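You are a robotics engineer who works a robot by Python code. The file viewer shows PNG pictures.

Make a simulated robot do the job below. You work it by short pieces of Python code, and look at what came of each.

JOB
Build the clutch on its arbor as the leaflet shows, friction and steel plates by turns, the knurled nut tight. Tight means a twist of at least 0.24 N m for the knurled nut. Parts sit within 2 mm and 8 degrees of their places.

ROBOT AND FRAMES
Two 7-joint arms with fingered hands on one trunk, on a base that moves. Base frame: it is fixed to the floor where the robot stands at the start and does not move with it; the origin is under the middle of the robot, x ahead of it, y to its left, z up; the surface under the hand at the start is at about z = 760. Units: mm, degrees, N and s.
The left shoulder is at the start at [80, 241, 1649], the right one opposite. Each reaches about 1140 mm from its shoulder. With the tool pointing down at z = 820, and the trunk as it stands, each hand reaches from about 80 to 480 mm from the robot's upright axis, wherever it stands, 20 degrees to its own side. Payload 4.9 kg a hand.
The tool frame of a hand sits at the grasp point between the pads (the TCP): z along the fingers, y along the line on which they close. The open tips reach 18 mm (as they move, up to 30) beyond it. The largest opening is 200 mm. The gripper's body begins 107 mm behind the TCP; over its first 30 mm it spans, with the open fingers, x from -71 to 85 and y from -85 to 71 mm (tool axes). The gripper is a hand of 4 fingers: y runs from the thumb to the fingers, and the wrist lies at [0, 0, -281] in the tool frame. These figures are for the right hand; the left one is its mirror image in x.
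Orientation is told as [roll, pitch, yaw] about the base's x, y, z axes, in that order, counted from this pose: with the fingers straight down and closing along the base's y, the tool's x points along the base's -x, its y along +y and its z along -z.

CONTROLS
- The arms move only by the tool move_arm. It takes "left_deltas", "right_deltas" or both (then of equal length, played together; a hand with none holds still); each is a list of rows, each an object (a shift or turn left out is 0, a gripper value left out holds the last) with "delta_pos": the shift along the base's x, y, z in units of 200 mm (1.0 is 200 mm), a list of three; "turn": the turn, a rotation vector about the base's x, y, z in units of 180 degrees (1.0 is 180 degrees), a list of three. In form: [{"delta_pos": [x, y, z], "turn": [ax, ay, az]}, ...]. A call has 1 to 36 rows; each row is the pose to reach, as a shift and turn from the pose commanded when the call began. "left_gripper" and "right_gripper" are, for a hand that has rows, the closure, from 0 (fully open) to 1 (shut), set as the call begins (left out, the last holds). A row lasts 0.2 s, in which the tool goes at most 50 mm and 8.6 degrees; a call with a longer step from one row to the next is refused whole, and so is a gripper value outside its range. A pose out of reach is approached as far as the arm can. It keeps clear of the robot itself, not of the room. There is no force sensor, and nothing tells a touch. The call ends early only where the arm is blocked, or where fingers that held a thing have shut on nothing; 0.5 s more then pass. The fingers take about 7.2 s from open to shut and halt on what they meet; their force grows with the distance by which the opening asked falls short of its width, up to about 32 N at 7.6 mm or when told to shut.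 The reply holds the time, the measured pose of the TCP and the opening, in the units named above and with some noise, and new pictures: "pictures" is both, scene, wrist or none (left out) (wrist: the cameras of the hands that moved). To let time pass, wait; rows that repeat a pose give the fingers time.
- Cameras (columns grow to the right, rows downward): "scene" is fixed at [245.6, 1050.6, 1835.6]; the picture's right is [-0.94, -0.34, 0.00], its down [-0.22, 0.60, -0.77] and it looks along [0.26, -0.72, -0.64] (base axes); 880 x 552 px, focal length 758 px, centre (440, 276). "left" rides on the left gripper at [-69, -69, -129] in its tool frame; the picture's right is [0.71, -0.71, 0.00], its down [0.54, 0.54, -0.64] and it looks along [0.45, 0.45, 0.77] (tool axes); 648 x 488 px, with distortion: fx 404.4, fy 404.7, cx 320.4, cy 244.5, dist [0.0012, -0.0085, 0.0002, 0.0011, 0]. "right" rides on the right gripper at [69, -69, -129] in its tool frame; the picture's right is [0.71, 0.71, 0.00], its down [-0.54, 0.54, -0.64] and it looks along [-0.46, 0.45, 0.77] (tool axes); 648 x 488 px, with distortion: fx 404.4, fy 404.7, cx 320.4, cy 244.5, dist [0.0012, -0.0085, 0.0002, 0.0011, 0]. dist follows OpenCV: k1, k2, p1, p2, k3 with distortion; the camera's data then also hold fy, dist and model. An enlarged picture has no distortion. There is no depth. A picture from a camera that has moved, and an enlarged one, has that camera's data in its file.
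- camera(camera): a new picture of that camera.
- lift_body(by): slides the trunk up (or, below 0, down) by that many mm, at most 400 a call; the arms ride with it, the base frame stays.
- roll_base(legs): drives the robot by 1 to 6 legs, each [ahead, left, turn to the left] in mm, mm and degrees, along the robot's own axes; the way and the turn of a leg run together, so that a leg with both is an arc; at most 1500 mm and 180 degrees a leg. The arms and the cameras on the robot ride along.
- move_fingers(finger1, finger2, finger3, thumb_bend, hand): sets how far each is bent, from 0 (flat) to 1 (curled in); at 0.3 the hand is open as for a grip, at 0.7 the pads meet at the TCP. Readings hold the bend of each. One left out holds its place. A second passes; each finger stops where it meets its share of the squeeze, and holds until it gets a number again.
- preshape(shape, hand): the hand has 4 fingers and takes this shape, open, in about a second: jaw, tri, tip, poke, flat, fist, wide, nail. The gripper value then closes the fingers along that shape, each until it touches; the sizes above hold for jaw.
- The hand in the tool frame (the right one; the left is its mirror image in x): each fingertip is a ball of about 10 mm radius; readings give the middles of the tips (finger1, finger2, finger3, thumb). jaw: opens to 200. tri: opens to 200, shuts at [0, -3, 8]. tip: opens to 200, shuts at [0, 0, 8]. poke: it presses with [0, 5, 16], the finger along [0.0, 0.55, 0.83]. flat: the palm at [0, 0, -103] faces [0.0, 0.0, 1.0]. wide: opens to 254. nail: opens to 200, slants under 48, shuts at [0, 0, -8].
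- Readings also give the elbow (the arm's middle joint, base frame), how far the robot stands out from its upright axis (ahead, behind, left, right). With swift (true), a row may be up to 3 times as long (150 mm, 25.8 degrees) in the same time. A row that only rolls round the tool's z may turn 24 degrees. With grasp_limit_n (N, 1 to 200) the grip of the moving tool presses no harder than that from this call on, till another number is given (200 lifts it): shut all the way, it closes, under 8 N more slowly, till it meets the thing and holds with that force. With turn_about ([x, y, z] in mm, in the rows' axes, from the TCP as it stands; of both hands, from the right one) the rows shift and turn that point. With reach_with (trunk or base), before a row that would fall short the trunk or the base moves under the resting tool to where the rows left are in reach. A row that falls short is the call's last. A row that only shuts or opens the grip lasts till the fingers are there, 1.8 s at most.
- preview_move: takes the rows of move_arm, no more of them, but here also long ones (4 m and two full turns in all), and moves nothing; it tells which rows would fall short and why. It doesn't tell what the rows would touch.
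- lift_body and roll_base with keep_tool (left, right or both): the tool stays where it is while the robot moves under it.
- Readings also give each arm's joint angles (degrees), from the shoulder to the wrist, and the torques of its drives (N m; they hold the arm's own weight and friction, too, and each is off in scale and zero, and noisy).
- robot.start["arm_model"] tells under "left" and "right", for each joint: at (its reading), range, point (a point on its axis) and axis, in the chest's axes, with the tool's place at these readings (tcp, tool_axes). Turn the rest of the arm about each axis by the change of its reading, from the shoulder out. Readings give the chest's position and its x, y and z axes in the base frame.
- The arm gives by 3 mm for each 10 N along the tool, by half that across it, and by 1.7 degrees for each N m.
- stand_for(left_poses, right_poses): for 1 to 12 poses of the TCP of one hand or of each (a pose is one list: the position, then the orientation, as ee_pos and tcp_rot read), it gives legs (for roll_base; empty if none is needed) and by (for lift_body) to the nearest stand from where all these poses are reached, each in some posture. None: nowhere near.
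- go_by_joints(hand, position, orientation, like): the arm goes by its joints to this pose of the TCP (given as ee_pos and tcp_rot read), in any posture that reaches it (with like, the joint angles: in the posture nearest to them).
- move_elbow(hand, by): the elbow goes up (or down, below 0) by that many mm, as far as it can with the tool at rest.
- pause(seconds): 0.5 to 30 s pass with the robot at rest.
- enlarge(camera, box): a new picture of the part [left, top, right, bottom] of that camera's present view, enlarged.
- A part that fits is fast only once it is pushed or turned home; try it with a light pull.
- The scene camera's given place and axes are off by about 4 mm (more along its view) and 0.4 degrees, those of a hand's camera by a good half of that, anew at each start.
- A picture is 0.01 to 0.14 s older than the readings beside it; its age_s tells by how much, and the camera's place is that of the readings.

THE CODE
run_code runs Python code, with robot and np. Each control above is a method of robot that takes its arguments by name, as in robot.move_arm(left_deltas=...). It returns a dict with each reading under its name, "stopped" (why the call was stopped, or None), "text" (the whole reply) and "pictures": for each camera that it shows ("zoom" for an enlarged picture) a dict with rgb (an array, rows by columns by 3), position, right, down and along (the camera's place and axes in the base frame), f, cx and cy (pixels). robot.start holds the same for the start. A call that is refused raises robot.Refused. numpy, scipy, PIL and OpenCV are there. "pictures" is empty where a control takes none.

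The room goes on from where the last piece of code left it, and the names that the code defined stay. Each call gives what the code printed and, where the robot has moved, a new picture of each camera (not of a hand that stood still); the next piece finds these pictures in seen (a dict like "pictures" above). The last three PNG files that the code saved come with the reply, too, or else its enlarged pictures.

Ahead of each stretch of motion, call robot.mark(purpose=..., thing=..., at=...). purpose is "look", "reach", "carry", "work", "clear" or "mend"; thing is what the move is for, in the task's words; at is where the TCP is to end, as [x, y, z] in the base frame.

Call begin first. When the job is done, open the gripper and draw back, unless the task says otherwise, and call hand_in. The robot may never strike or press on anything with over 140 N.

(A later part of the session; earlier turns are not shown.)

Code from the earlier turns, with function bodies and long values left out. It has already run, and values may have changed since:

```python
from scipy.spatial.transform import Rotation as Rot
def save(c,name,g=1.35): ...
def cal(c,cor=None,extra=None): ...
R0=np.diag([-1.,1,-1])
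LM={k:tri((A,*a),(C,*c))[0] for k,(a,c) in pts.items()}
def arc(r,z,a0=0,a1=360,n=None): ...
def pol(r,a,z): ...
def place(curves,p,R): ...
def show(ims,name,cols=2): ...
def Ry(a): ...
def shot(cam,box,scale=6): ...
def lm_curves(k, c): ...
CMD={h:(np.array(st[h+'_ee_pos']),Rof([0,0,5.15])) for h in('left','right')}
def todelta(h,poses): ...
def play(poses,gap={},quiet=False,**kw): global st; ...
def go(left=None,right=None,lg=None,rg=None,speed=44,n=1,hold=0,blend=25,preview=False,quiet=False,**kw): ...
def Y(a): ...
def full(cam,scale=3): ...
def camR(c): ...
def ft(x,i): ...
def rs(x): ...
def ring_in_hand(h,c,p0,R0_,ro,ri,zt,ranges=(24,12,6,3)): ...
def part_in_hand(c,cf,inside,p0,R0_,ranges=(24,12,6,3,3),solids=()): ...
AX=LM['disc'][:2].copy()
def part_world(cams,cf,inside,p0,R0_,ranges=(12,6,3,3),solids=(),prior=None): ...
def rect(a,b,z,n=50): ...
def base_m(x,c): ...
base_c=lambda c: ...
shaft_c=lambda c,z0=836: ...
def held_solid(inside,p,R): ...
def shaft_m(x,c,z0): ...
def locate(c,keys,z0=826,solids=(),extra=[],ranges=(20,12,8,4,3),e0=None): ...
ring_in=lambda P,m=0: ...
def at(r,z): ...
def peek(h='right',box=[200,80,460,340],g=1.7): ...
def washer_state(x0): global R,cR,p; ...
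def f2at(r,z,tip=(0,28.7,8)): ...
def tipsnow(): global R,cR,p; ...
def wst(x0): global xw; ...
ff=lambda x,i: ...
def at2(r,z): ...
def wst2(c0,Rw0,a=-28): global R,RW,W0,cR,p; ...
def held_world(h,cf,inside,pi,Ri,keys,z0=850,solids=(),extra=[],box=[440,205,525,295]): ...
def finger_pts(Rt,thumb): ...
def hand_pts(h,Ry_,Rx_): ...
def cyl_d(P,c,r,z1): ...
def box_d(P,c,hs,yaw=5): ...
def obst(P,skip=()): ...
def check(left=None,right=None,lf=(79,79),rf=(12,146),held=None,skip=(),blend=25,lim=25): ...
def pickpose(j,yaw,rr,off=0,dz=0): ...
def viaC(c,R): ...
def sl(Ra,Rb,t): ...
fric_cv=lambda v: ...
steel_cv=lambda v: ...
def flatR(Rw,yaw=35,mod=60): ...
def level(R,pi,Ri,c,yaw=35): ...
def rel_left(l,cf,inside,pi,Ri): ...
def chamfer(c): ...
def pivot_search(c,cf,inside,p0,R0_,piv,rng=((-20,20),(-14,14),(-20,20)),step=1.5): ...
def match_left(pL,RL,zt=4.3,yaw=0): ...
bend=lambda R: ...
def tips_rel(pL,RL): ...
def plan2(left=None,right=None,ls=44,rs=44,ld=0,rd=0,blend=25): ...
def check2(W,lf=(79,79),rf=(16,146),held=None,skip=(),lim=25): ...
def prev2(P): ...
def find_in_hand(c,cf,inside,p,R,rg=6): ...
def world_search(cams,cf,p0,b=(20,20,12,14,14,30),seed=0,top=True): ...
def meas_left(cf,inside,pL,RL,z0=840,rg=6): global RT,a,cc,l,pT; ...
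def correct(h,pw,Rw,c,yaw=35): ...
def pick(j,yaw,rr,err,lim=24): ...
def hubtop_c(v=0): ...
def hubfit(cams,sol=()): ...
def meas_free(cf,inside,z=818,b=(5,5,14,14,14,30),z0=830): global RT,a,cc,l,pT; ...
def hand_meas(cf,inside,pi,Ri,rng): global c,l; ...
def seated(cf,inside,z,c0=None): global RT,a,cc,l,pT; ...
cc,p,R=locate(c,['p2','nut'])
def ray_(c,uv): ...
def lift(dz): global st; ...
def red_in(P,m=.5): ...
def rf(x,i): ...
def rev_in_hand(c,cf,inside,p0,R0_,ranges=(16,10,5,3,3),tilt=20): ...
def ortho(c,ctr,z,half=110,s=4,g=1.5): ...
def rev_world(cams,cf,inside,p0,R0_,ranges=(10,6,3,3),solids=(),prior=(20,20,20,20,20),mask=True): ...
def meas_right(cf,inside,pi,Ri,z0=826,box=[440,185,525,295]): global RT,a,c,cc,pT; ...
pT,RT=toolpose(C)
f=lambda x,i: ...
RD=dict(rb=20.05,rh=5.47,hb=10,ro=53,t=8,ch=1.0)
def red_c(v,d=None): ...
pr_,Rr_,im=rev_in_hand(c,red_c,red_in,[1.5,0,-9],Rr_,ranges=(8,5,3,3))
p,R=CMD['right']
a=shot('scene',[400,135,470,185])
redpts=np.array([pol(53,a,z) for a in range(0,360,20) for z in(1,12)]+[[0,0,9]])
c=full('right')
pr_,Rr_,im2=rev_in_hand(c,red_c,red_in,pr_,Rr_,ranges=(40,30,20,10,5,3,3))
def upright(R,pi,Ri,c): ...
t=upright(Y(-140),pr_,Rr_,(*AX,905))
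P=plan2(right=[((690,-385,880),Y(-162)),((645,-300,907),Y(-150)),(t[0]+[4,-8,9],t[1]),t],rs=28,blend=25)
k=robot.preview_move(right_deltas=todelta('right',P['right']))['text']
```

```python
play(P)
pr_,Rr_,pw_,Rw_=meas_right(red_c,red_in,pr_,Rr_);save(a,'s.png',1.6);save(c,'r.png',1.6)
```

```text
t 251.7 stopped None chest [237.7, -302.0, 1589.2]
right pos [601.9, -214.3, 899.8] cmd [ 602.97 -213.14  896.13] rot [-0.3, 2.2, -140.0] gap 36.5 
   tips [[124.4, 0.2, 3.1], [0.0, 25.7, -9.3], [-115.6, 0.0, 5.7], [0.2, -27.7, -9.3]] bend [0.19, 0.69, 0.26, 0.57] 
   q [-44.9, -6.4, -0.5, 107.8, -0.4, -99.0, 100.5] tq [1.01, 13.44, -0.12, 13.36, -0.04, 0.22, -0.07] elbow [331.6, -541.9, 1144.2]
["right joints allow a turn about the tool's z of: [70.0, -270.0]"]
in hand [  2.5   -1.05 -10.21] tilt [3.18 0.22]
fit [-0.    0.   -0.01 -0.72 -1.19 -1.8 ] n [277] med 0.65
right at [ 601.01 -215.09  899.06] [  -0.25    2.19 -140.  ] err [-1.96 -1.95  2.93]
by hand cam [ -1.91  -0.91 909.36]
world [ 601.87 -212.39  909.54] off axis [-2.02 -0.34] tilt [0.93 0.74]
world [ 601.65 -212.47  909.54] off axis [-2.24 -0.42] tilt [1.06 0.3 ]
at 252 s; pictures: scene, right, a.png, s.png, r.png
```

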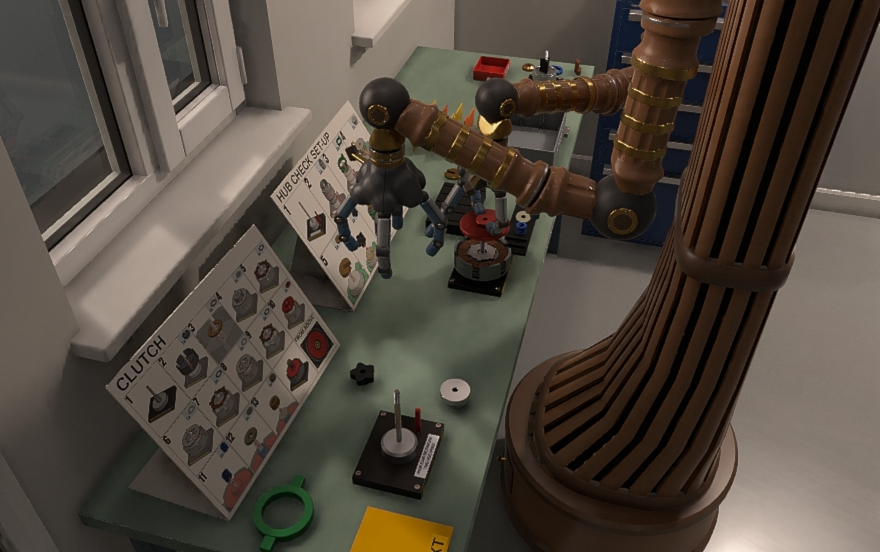

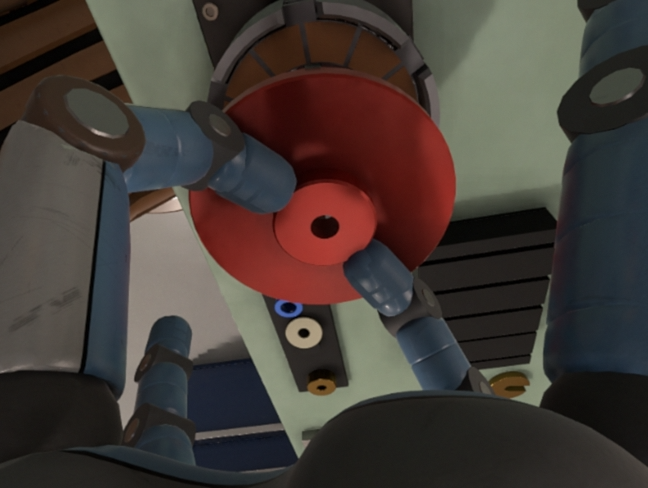

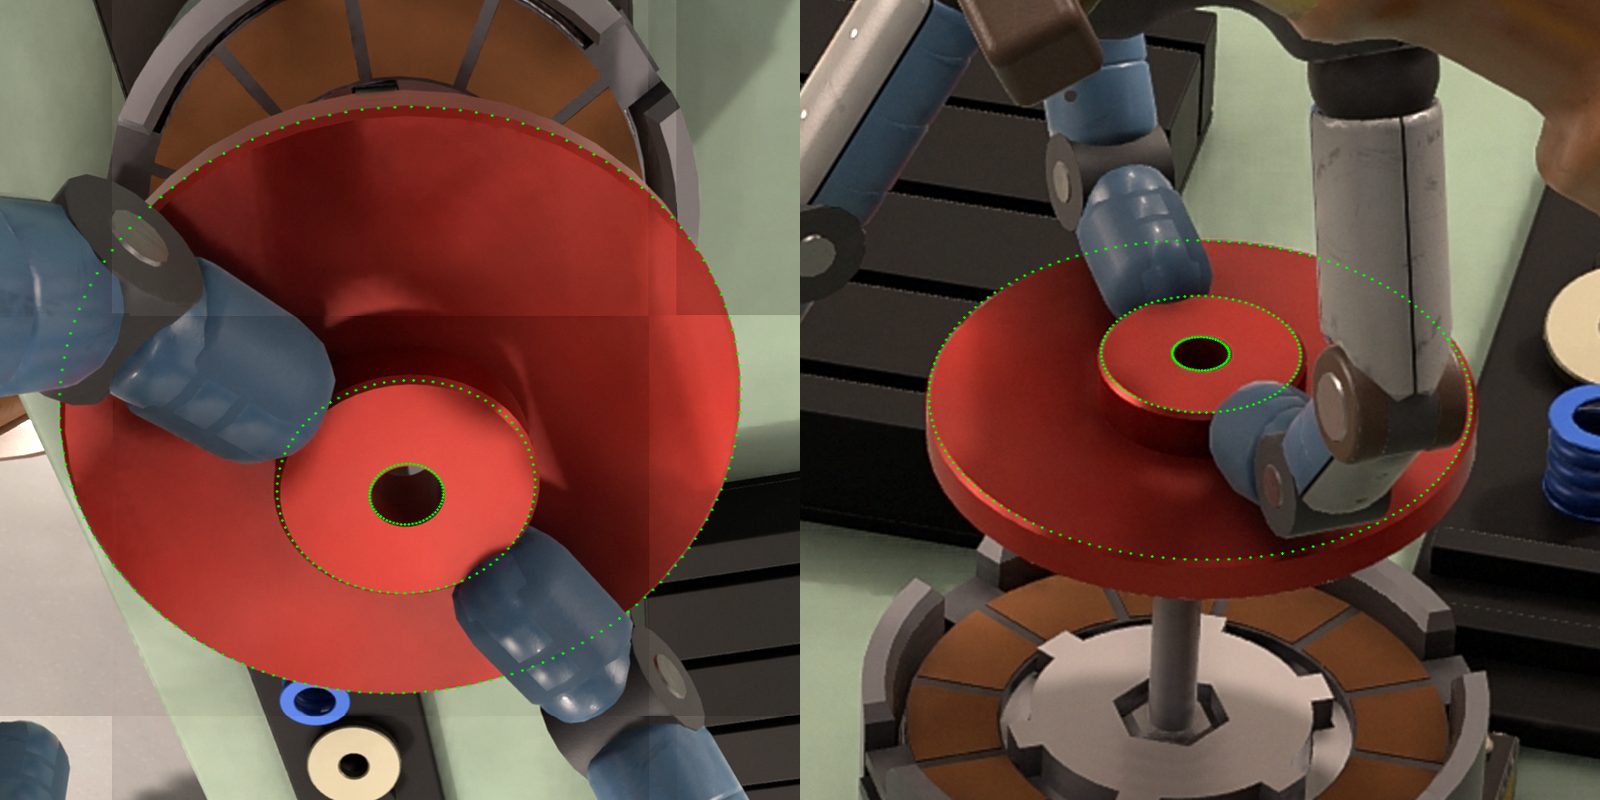

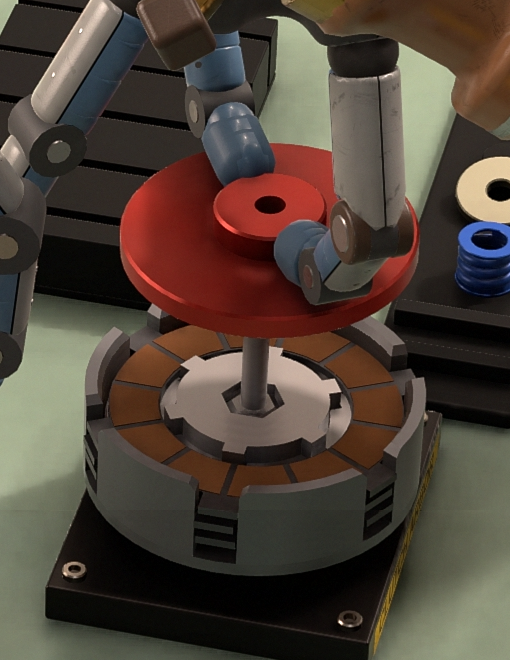

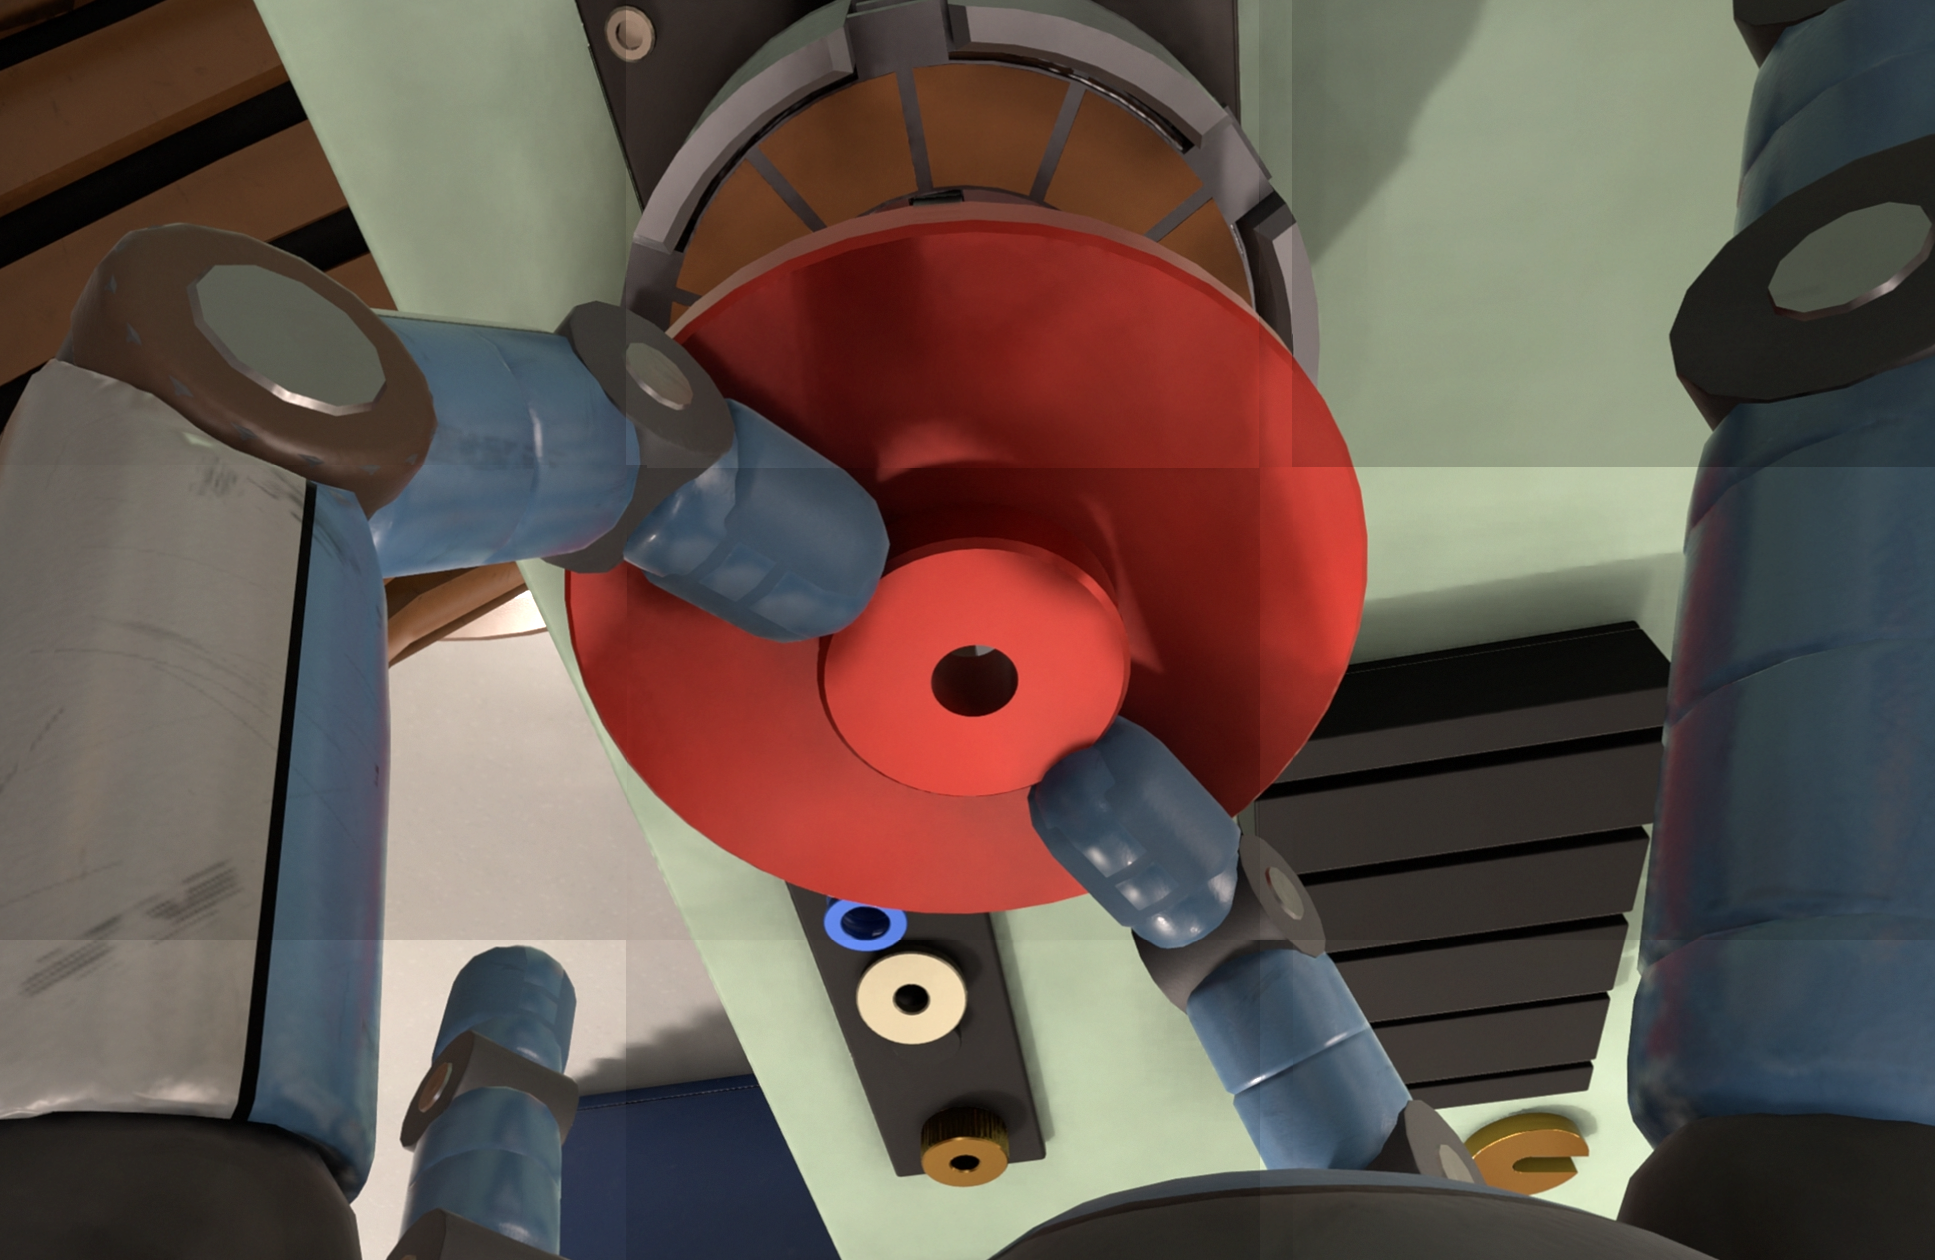

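```python
def red_c(v,d=None):
    d=d or RD;ch=d['ch']
    return [arc(d['rb']-ch,0,v-100,v+100,60),arc(d['rh'],0,0,360,70),arc(d['ro']-ch,-d['hb'],v-50,v+50,50),arc(d['ro'],-d['hb']-ch,v-110,v+110,110),arc(d['ro']-ch*.6,-d['hb']-ch*.4,v+140,v+220,40)]
def meas_right(cf,inside,pi,Ri,z0=826,box=[440,185,525,295],new=True,rg=(5,4,3,3),extra=[]):
    global c,a,cc,pT,RT
    if new: c=full('right');a=shot('scene',box)
    pi,Ri,im=rev_in_hand(c,cf,inside,pi,Ri,ranges=rg)
    p,R=CMD['right'];cc,pT,RT=locate(c,['bask'],z0=z0,solids=[held_solid(inside,p+R@pi,R@Ri)],extra=extra);print('by hand cam',pT+RT@pi-[*AX,0])
    pw,Rw,ims=rev_world([cc,cal(a)],cf,inside,pT+RT@pi,RT@Ri,ranges=rg);rev_world([cal(a)],cf,inside,pw,RT@Ri,prior=(5,5,.02,.02,.02),ranges=rg);show(ims,'a.png');return pi,Ri,pw,Rw
def trayc(keys=('wash','nut')):
    cs=[]
    for k in keys: cs+=place(lm_curves(k,cal(c))[0],LM[k],0)
    return cs
pr_,Rr_,pw_,Rw_=meas_right(red_c,red_in,np.array([1.74,-.27,-8.8]),Rr_,new=False,extra=trayc())
```

```text
in hand [ 1.68 -0.23 -8.69] tilt [ 3.64 -0.3 ]
fit [-0.01  0.   -0.03 -0.77 -1.09 -0.26] n [577] med 0.76
right at [ 600.91 -215.    900.6 ] [  -0.24    2.18 -140.02] err [-2.06 -1.86  4.48]
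by hand cam [ -2.07  -1.94 909.35]
world [ 601.85 -214.1   908.91] off axis [-2.03 -2.05] tilt [0.99 1.36]
world [ 601.82 -213.4   908.91] off axis [-2.07 -1.34] tilt [1.09 0.97]
at 252 s; pictures: a.png
```

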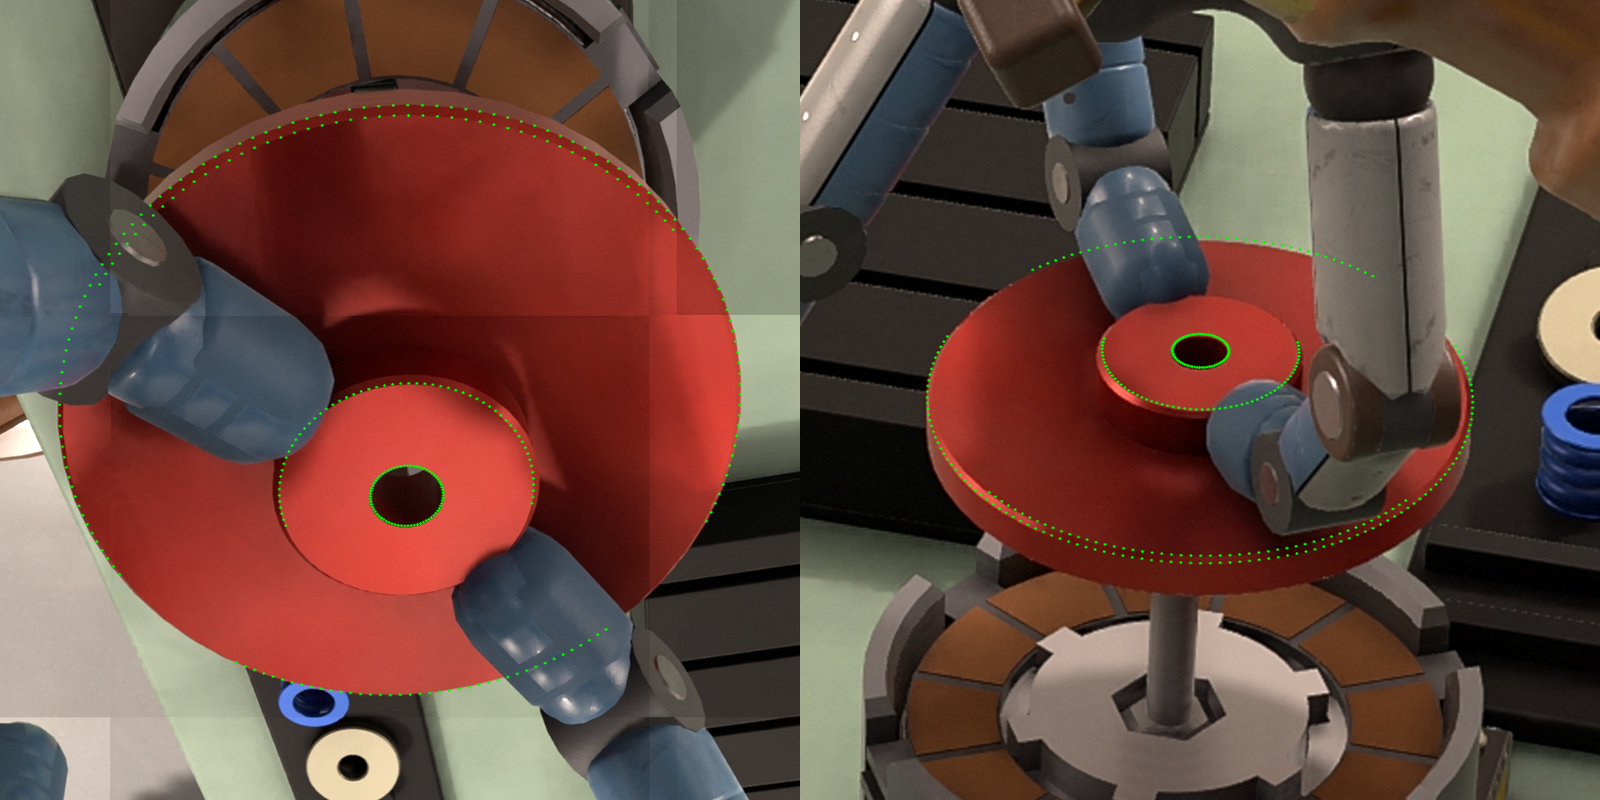

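```python
def recentre(h,pw,Rw,c):
    p,R=CMD[h];n=Rw[:,2]*np.sign(Rw[2,2]);ax=np.cross(n,[0,0,1]);D=Rot.from_rotvec(ax/max(np.linalg.norm(ax),1e-9)*np.arccos(min(n[2],1))).as_matrix()
    return np.array(c,float)+D@(p-pw),D@R
pw_[1]+=.3
go(right=[recentre('right',pw_,Rw_,(*AX,901.5))],n=3)
pr_,Rr_,pw_,Rw_=meas_right(red_c,red_in,pr_,Rr_,extra=trayc())
```

```text
t 253.5 stopped None chest [237.5, -302.2, 1589.2]
right pos [603.9, -214.8, 890.6] cmd [ 605.22 -211.08  888.75] rot [-0.4, 3.9, -140.0] gap 36.5 
   tips [[124.4, 0.2, 3.1], [0.0, 25.7, -9.3], [-115.6, 0.0, 5.7], [0.2, -27.7, -9.3]] bend [0.19, 0.69, 0.26, 0.57] 
   q [-44.8, -7.4, -0.6, 107.3, -0.5, -96.0, 100.4] tq [0.12, 14.71, -0.74, 13.12, -0.11, 0.34, 0.03] elbow [325.5, -546.4, 1142.2]
["right joints allow a turn about the tool's z of: [70.0, -270.0]"]
in hand [ 1.66 -0.23 -8.68] tilt [ 3.73 -0.27]
fit [-0.    0.    0.    0.1  -0.63 -1.72] n [585] med 0.74
right at [ 603.04 -214.18  891.17] [  -0.38    3.93 -140.12] err [-2.18 -3.09  2.42]
by hand cam [ -0.14  -1.31 899.94]
world [ 603.76 -213.38  899.9 ] off axis [-0.12 -1.33] tilt [-0.03 -0.24]
world [ 603.81 -213.29  899.9 ] off axis [-0.08 -1.24] tilt [-0.08 -0.22]
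at 253 s; pictures: scene, right, a.png
```

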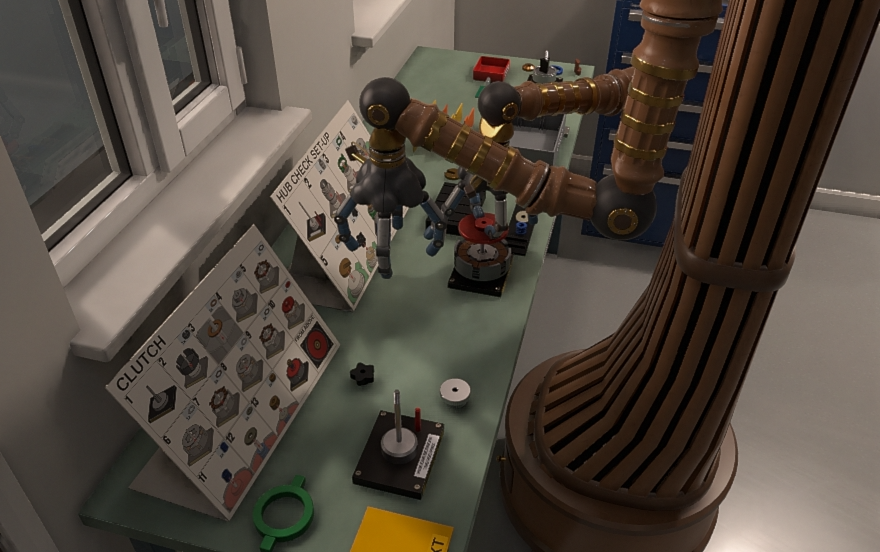

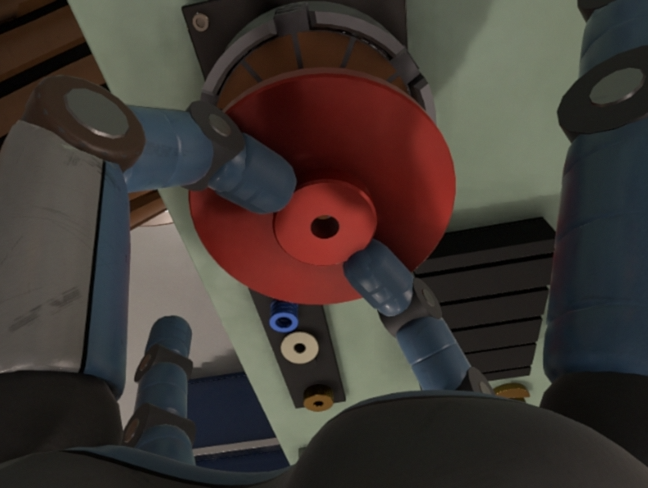

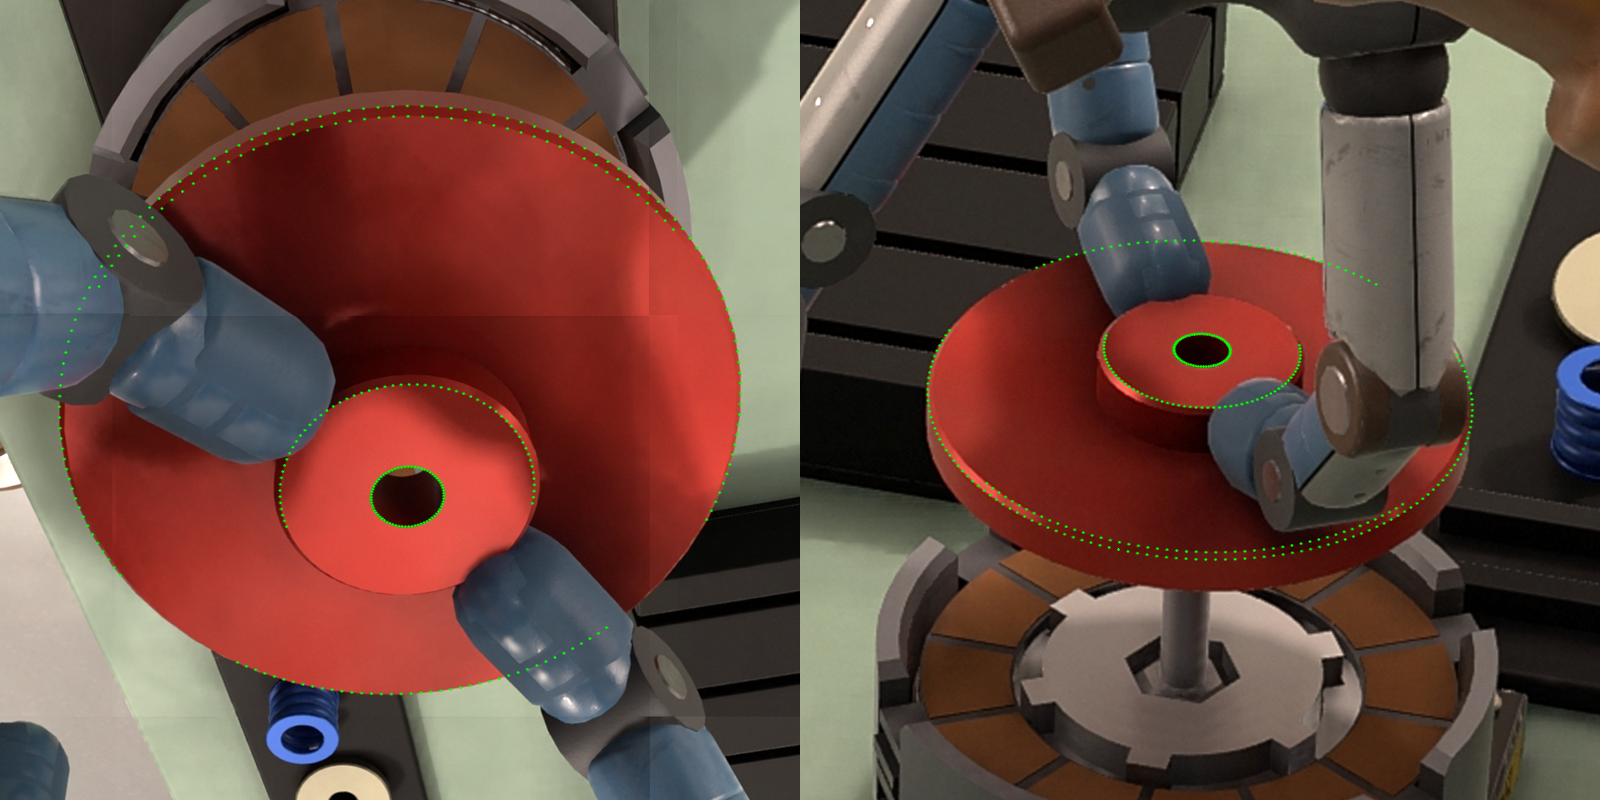

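```python
p,R=CMD['right'];go(right=[(p+[.1,1.2,-2],R),(p+[.1,1.2,-12],R)],speed=4,blend=2)
pr_,Rr_,pw_,Rw_=meas_right(red_c,red_in,pr_,Rr_,extra=trayc())
```

```text
t 254.6 stopped None chest [236.3, -303.0, 1590.0]
right pos [604.6, -211.1, 883.5] cmd [ 605.32 -209.88  876.75] rot [-0.3, 3.9, -140.0] gap 39.2 
   tips [[124.4, 0.2, 3.1], [-0.3, 25.6, -10.5], [-115.6, 0.0, 5.7], [0.3, -28.8, -9.7]] bend [0.19, 0.7, 0.26, 0.57] 
   q [-44.8, -7.0, -0.8, 105.9, -0.6, -94.8, 100.6] tq [1.09, 10.13, -0.41, 8.56, -0.15, 0.51, -0.03] elbow [326.3, -545.8, 1141.9]
["right joints allow a turn about the tool's z of: [70.0, -270.0]"]
in hand [ 2.08 -0.05 -9.57] tilt [ 7.28 -1.94]
fit [-0.01  0.01 -0.03 -1.63 -0.55  0.04] n [574] med 0.76
right at [ 603.67 -211.03  884.54] [  -0.4     4.1  -140.07] err [-1.65 -1.14  7.79]
by hand cam [  0.86   1.91 894.24]
world [ 603.79 -210.45  894.64] off axis [-0.1  1.6] tilt [-0.01  0.65]
world [ 603.8  -210.15  894.64] off axis [-0.09  1.91] tilt [1.47 3.24]
at 255 s; pictures: scene, right, a.png
```

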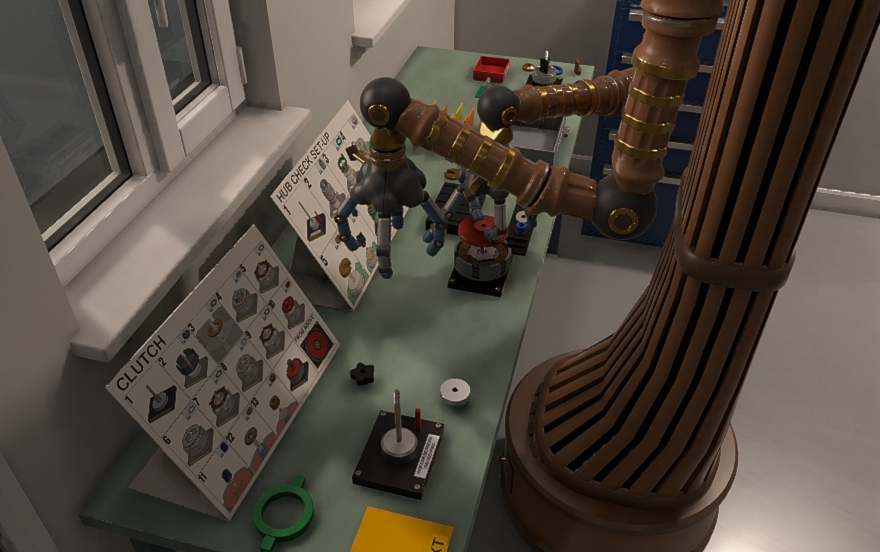

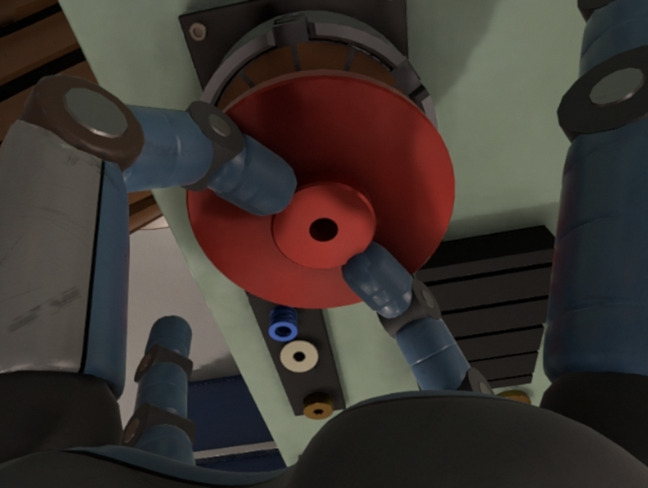

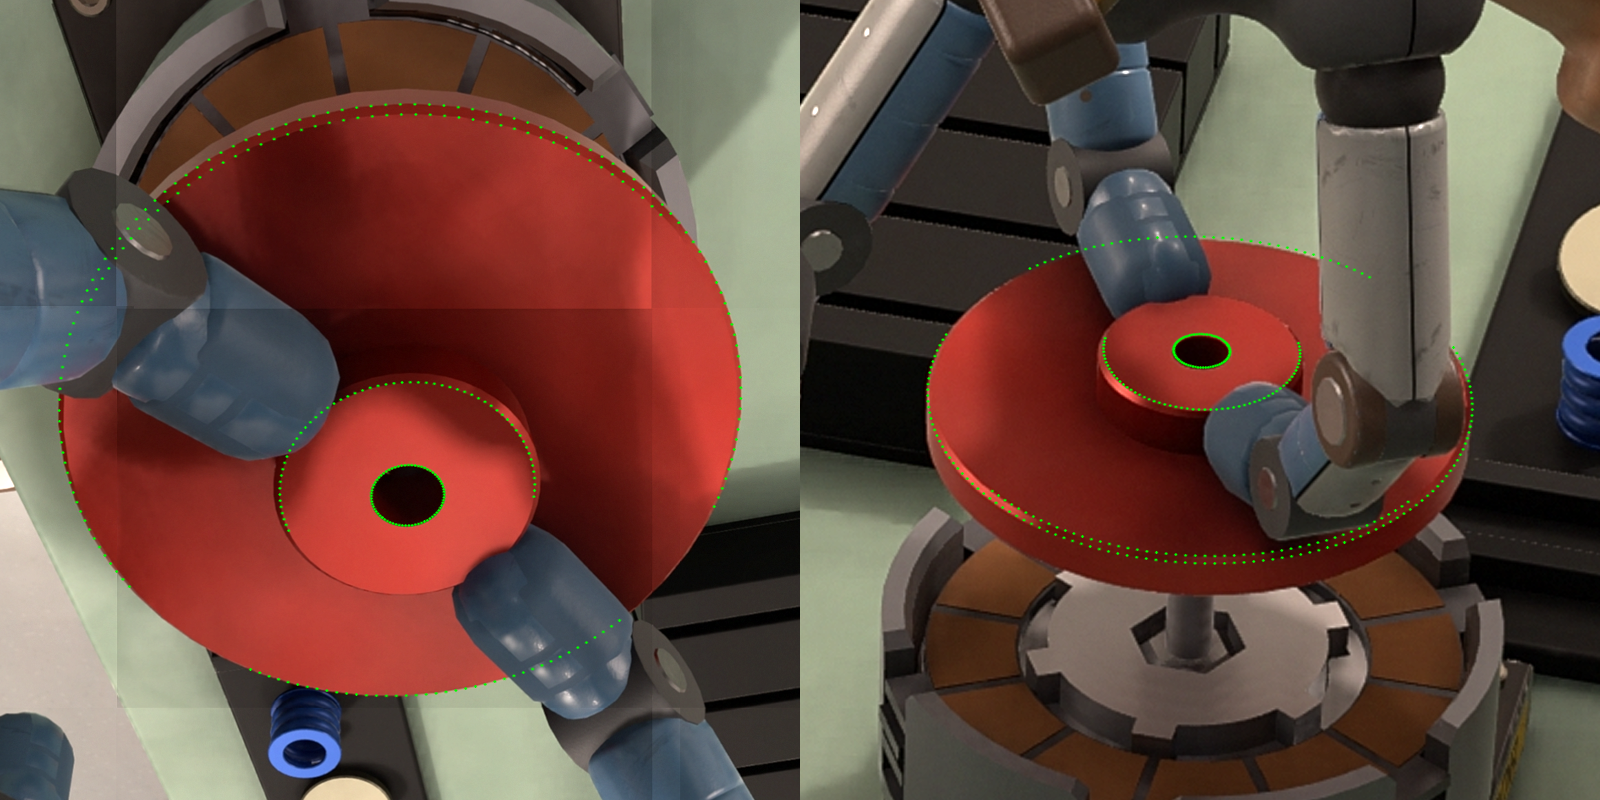

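```python
p,R=CMD['right'];go(right=[(p+[0,0,4.3],R),(p+[0,-1.7,4.3],R)],speed=2.5,blend=1)
pr_,Rr_,pw_,Rw_=meas_right(red_c,red_in,pr_,R0.T@Ry(-4),extra=trayc())
```

```text
t 255.4 stopped None chest [237.2, -300.4, 1589.2]
right pos [605.4, -212.1, 885.5] cmd [ 605.32 -211.58  881.05] rot [-0.4, 4.0, -140.0] gap 37.0 
   tips [[124.4, 0.2, 3.1], [0.1, 26.6, -9.2], [-115.6, 0.0, 5.7], [-0.1, -27.3, -9.4]] bend [0.19, 0.7, 0.26, 0.57] 
   q [-44.7, -7.1, -0.7, 106.2, -0.5, -95.1, 100.4] tq [1.75, 11.11, 1.02, 10.94, -0.43, 0.23, -0.01] elbow [326.3, -545.8, 1141.9]
["right joints allow a turn about the tool's z of: [70.0, -270.0]"]
in hand [ 1.35 -0.73 -9.58] tilt [ 4.74 -0.24]
fit [-0.01  0.01 -0.04 -1.2  -0.2   1.04] n [575] med 0.76
right at [ 604.16 -211.4   885.37] [  -0.46    4.01 -140.01] err [-1.16  0.18  4.31]
by hand cam [  0.38   1.58 895.02]
world [ 604.29 -210.53  894.75] off axis [0.4  1.52] tilt [0.69 0.61]
world [ 604.28 -209.85  894.75] off axis [0.4  2.21] tilt [0.7 0.3]
at 255 s; pictures: scene, a.png
```

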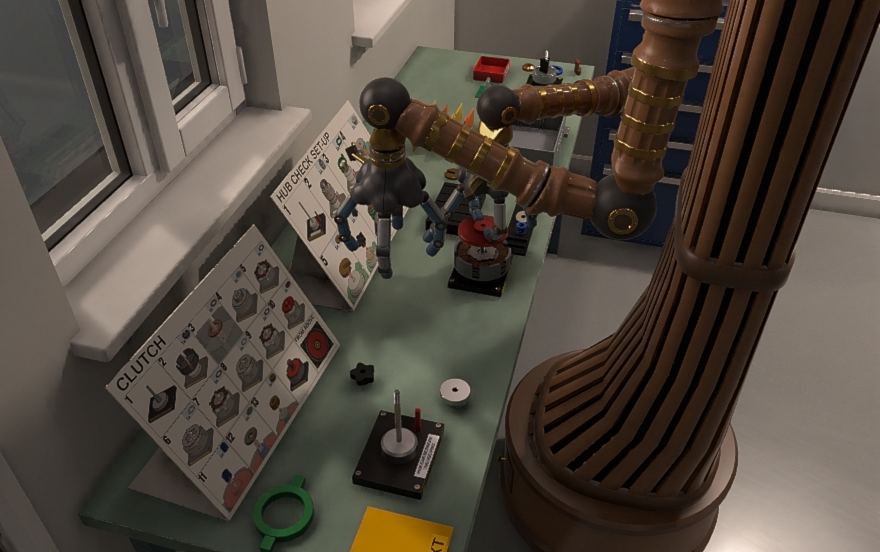

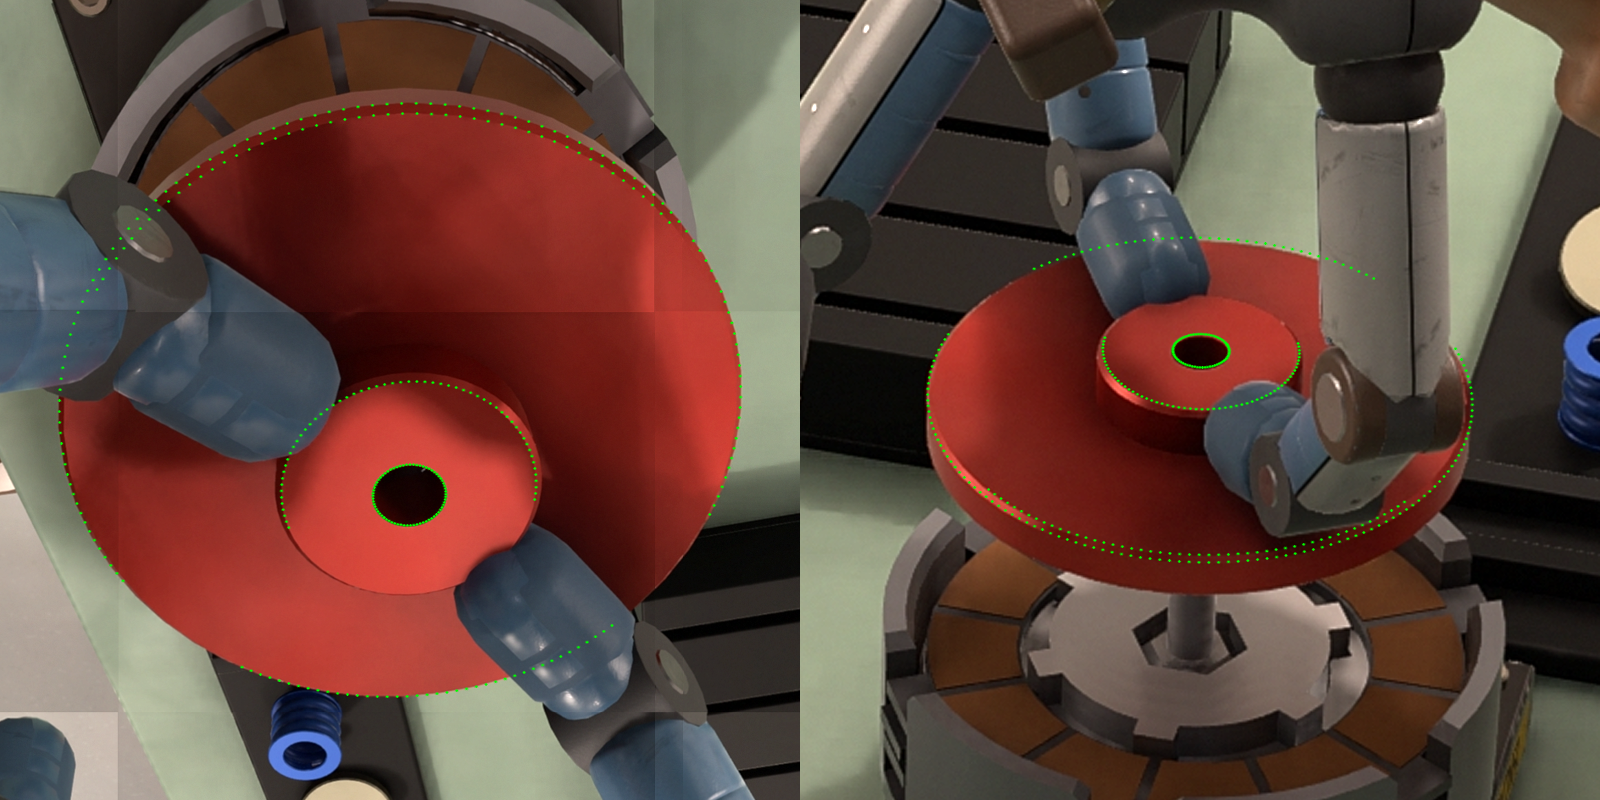

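```python
p,R=CMD['right'];play({'right':[(p+d,R) for d in([0,-.1,1.5],[0,-.2,2.8],[0,-.2,2.8],[0,-.2,1.4],[0,-.2,0],[0,-.2,-1.4])]})
pr_,Rr_,pw_,Rw_=meas_right(red_c,red_in,np.array([1.66,-.23,-8.9]),R0.T@Ry(-4),extra=trayc())
```

```text
t 256.8 stopped None chest [237.9, -300.9, 1589.2]
right pos [605.0, -214.1, 881.5] cmd [ 605.32 -211.78  879.65] rot [-0.3, 3.9, -140.0] gap 35.5 
   tips [[124.4, 0.2, 3.1], [-0.4, 26.4, -7.9], [-115.6, 0.0, 5.7], [-0.3, -27.5, -7.8]] bend [0.19, 0.69, 0.26, 0.57] 
   q [-44.5, -7.3, -0.7, 106.1, -0.5, -94.7, 100.3] tq [0.69, 14.62, -0.02, 13.44, -0.17, 0.26, -0.06] elbow [326.8, -548.3, 1139.2]
["right joints allow a turn about the tool's z of: [70.0, -270.0]"]
in hand [ 1.85 -0.3  -8.3 ] tilt [4.47 0.52]
fit [-0.01  0.01 -0.04 -1.57 -0.35  0.4 ] n [568] med 0.75
right at [ 603.95 -214.11  882.77] [  -0.48    3.94 -140.06] err [-1.37 -2.32  3.12]
by hand cam [  0.89  -1.07 891.18]
world [ 604.79 -213.2   890.84] off axis [ 0.91 -1.15] tilt [ 1.   -0.08]
world [ 604.7  -212.39  890.84] off axis [ 0.82 -0.33] tilt [ 1.06 -0.43]
at 257 s; pictures: scene, a.png
```

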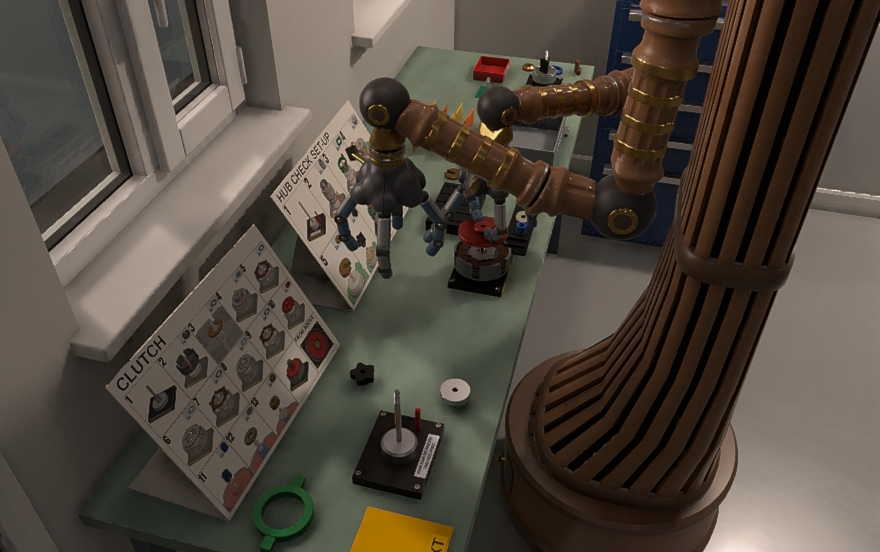

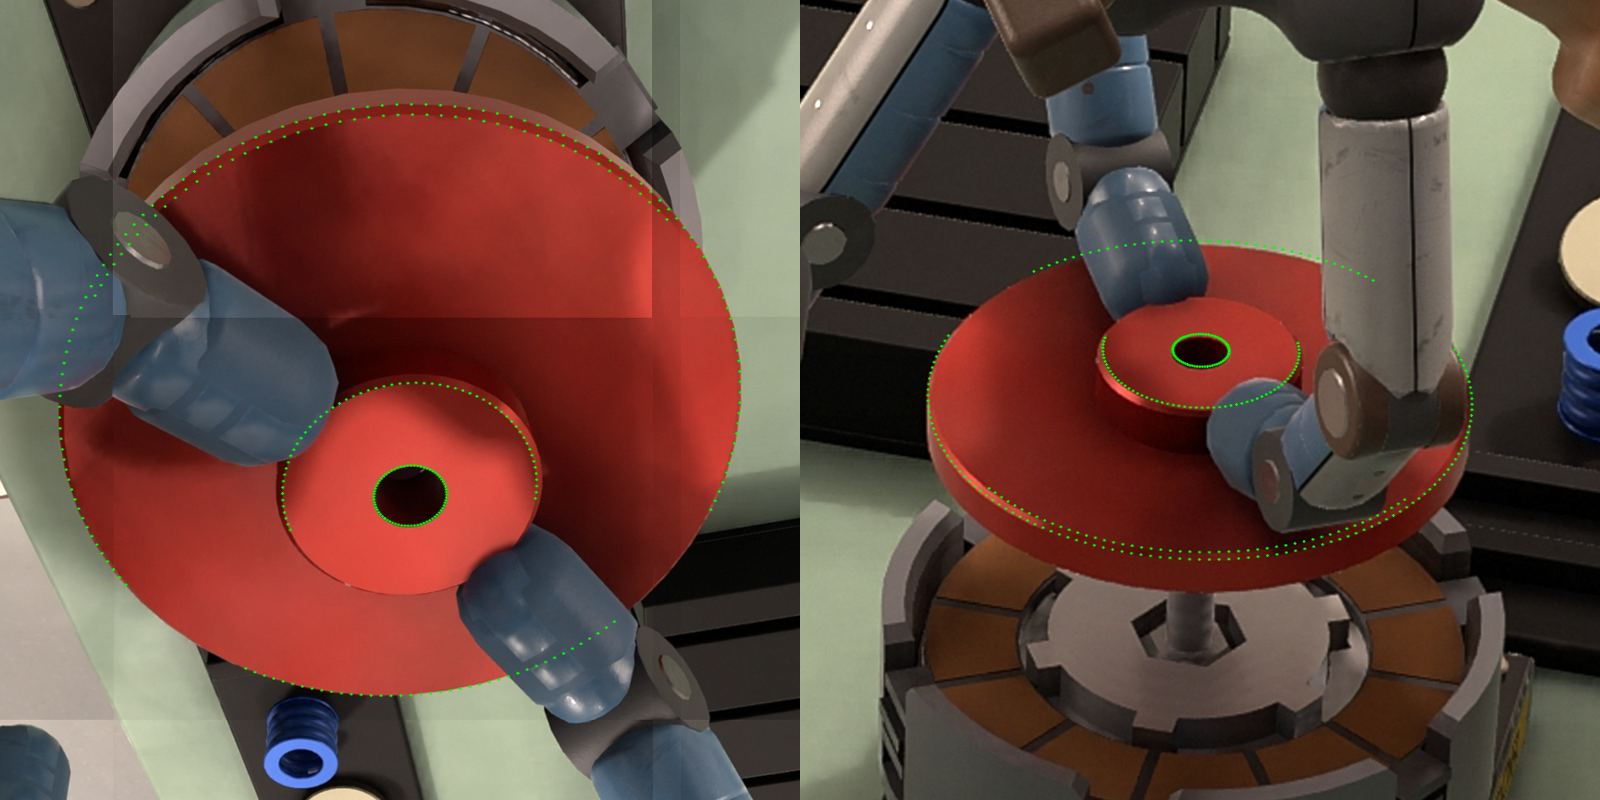

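```python
p,R=CMD['right'];go(right=[(p+[-.5,.4,-8],R),(p+[-.5,.4,-53],R)],speed=9,blend=3)
pr_,Rr_,pw_,Rw_=meas_right(red_c,red_in,np.array([1.66,-.23,-8.9]),R0.T@Ry(-4),z0=845,box=[440,205,525,295])
```

```text
t 258.7 stopped None chest [237.7, -300.9, 1589.3]
right pos [604.4, -213.5, 828.6] cmd [ 604.82 -211.38  826.65] rot [-0.3, 3.9, -140.0] gap 35.9 
   tips [[124.4, 0.2, 3.1], [-1.1, 26.6, -9.1], [-115.6, 0.0, 5.7], [-0.3, -27.5, -7.8]] bend [0.19, 0.7, 0.26, 0.57] 
   q [-44.1, -7.2, -1.2, 98.6, -0.6, -87.4, 100.4] tq [1.49, 13.03, -0.2, 11.49, -0.18, 0.25, -0.06] elbow [324.2, -547.3, 1139.8]
["right joints allow a turn about the tool's z of: [70.0, -270.0]"]
in hand [ 1.54 -0.51 -9.06] tilt [ 3.91 -0.48]
fit [-0.   -0.   -0.01 -0.87 -0.44 -0.75] n [539] med 0.59
right at [ 603.35 -213.07  828.99] [  -0.42    4.04 -139.98] err [-1.47 -1.69  2.33]
by hand cam [ -0.14  -0.1  838.14]
world [ 603.77 -212.12  838.29] off axis [-0.11 -0.07] tilt [-0.04 -0.16]
world [ 603.92 -212.29  838.29] off axis [ 0.03 -0.24] tilt [-0.13 -0.03]
at 259 s; pictures: scene, right, a.png
```

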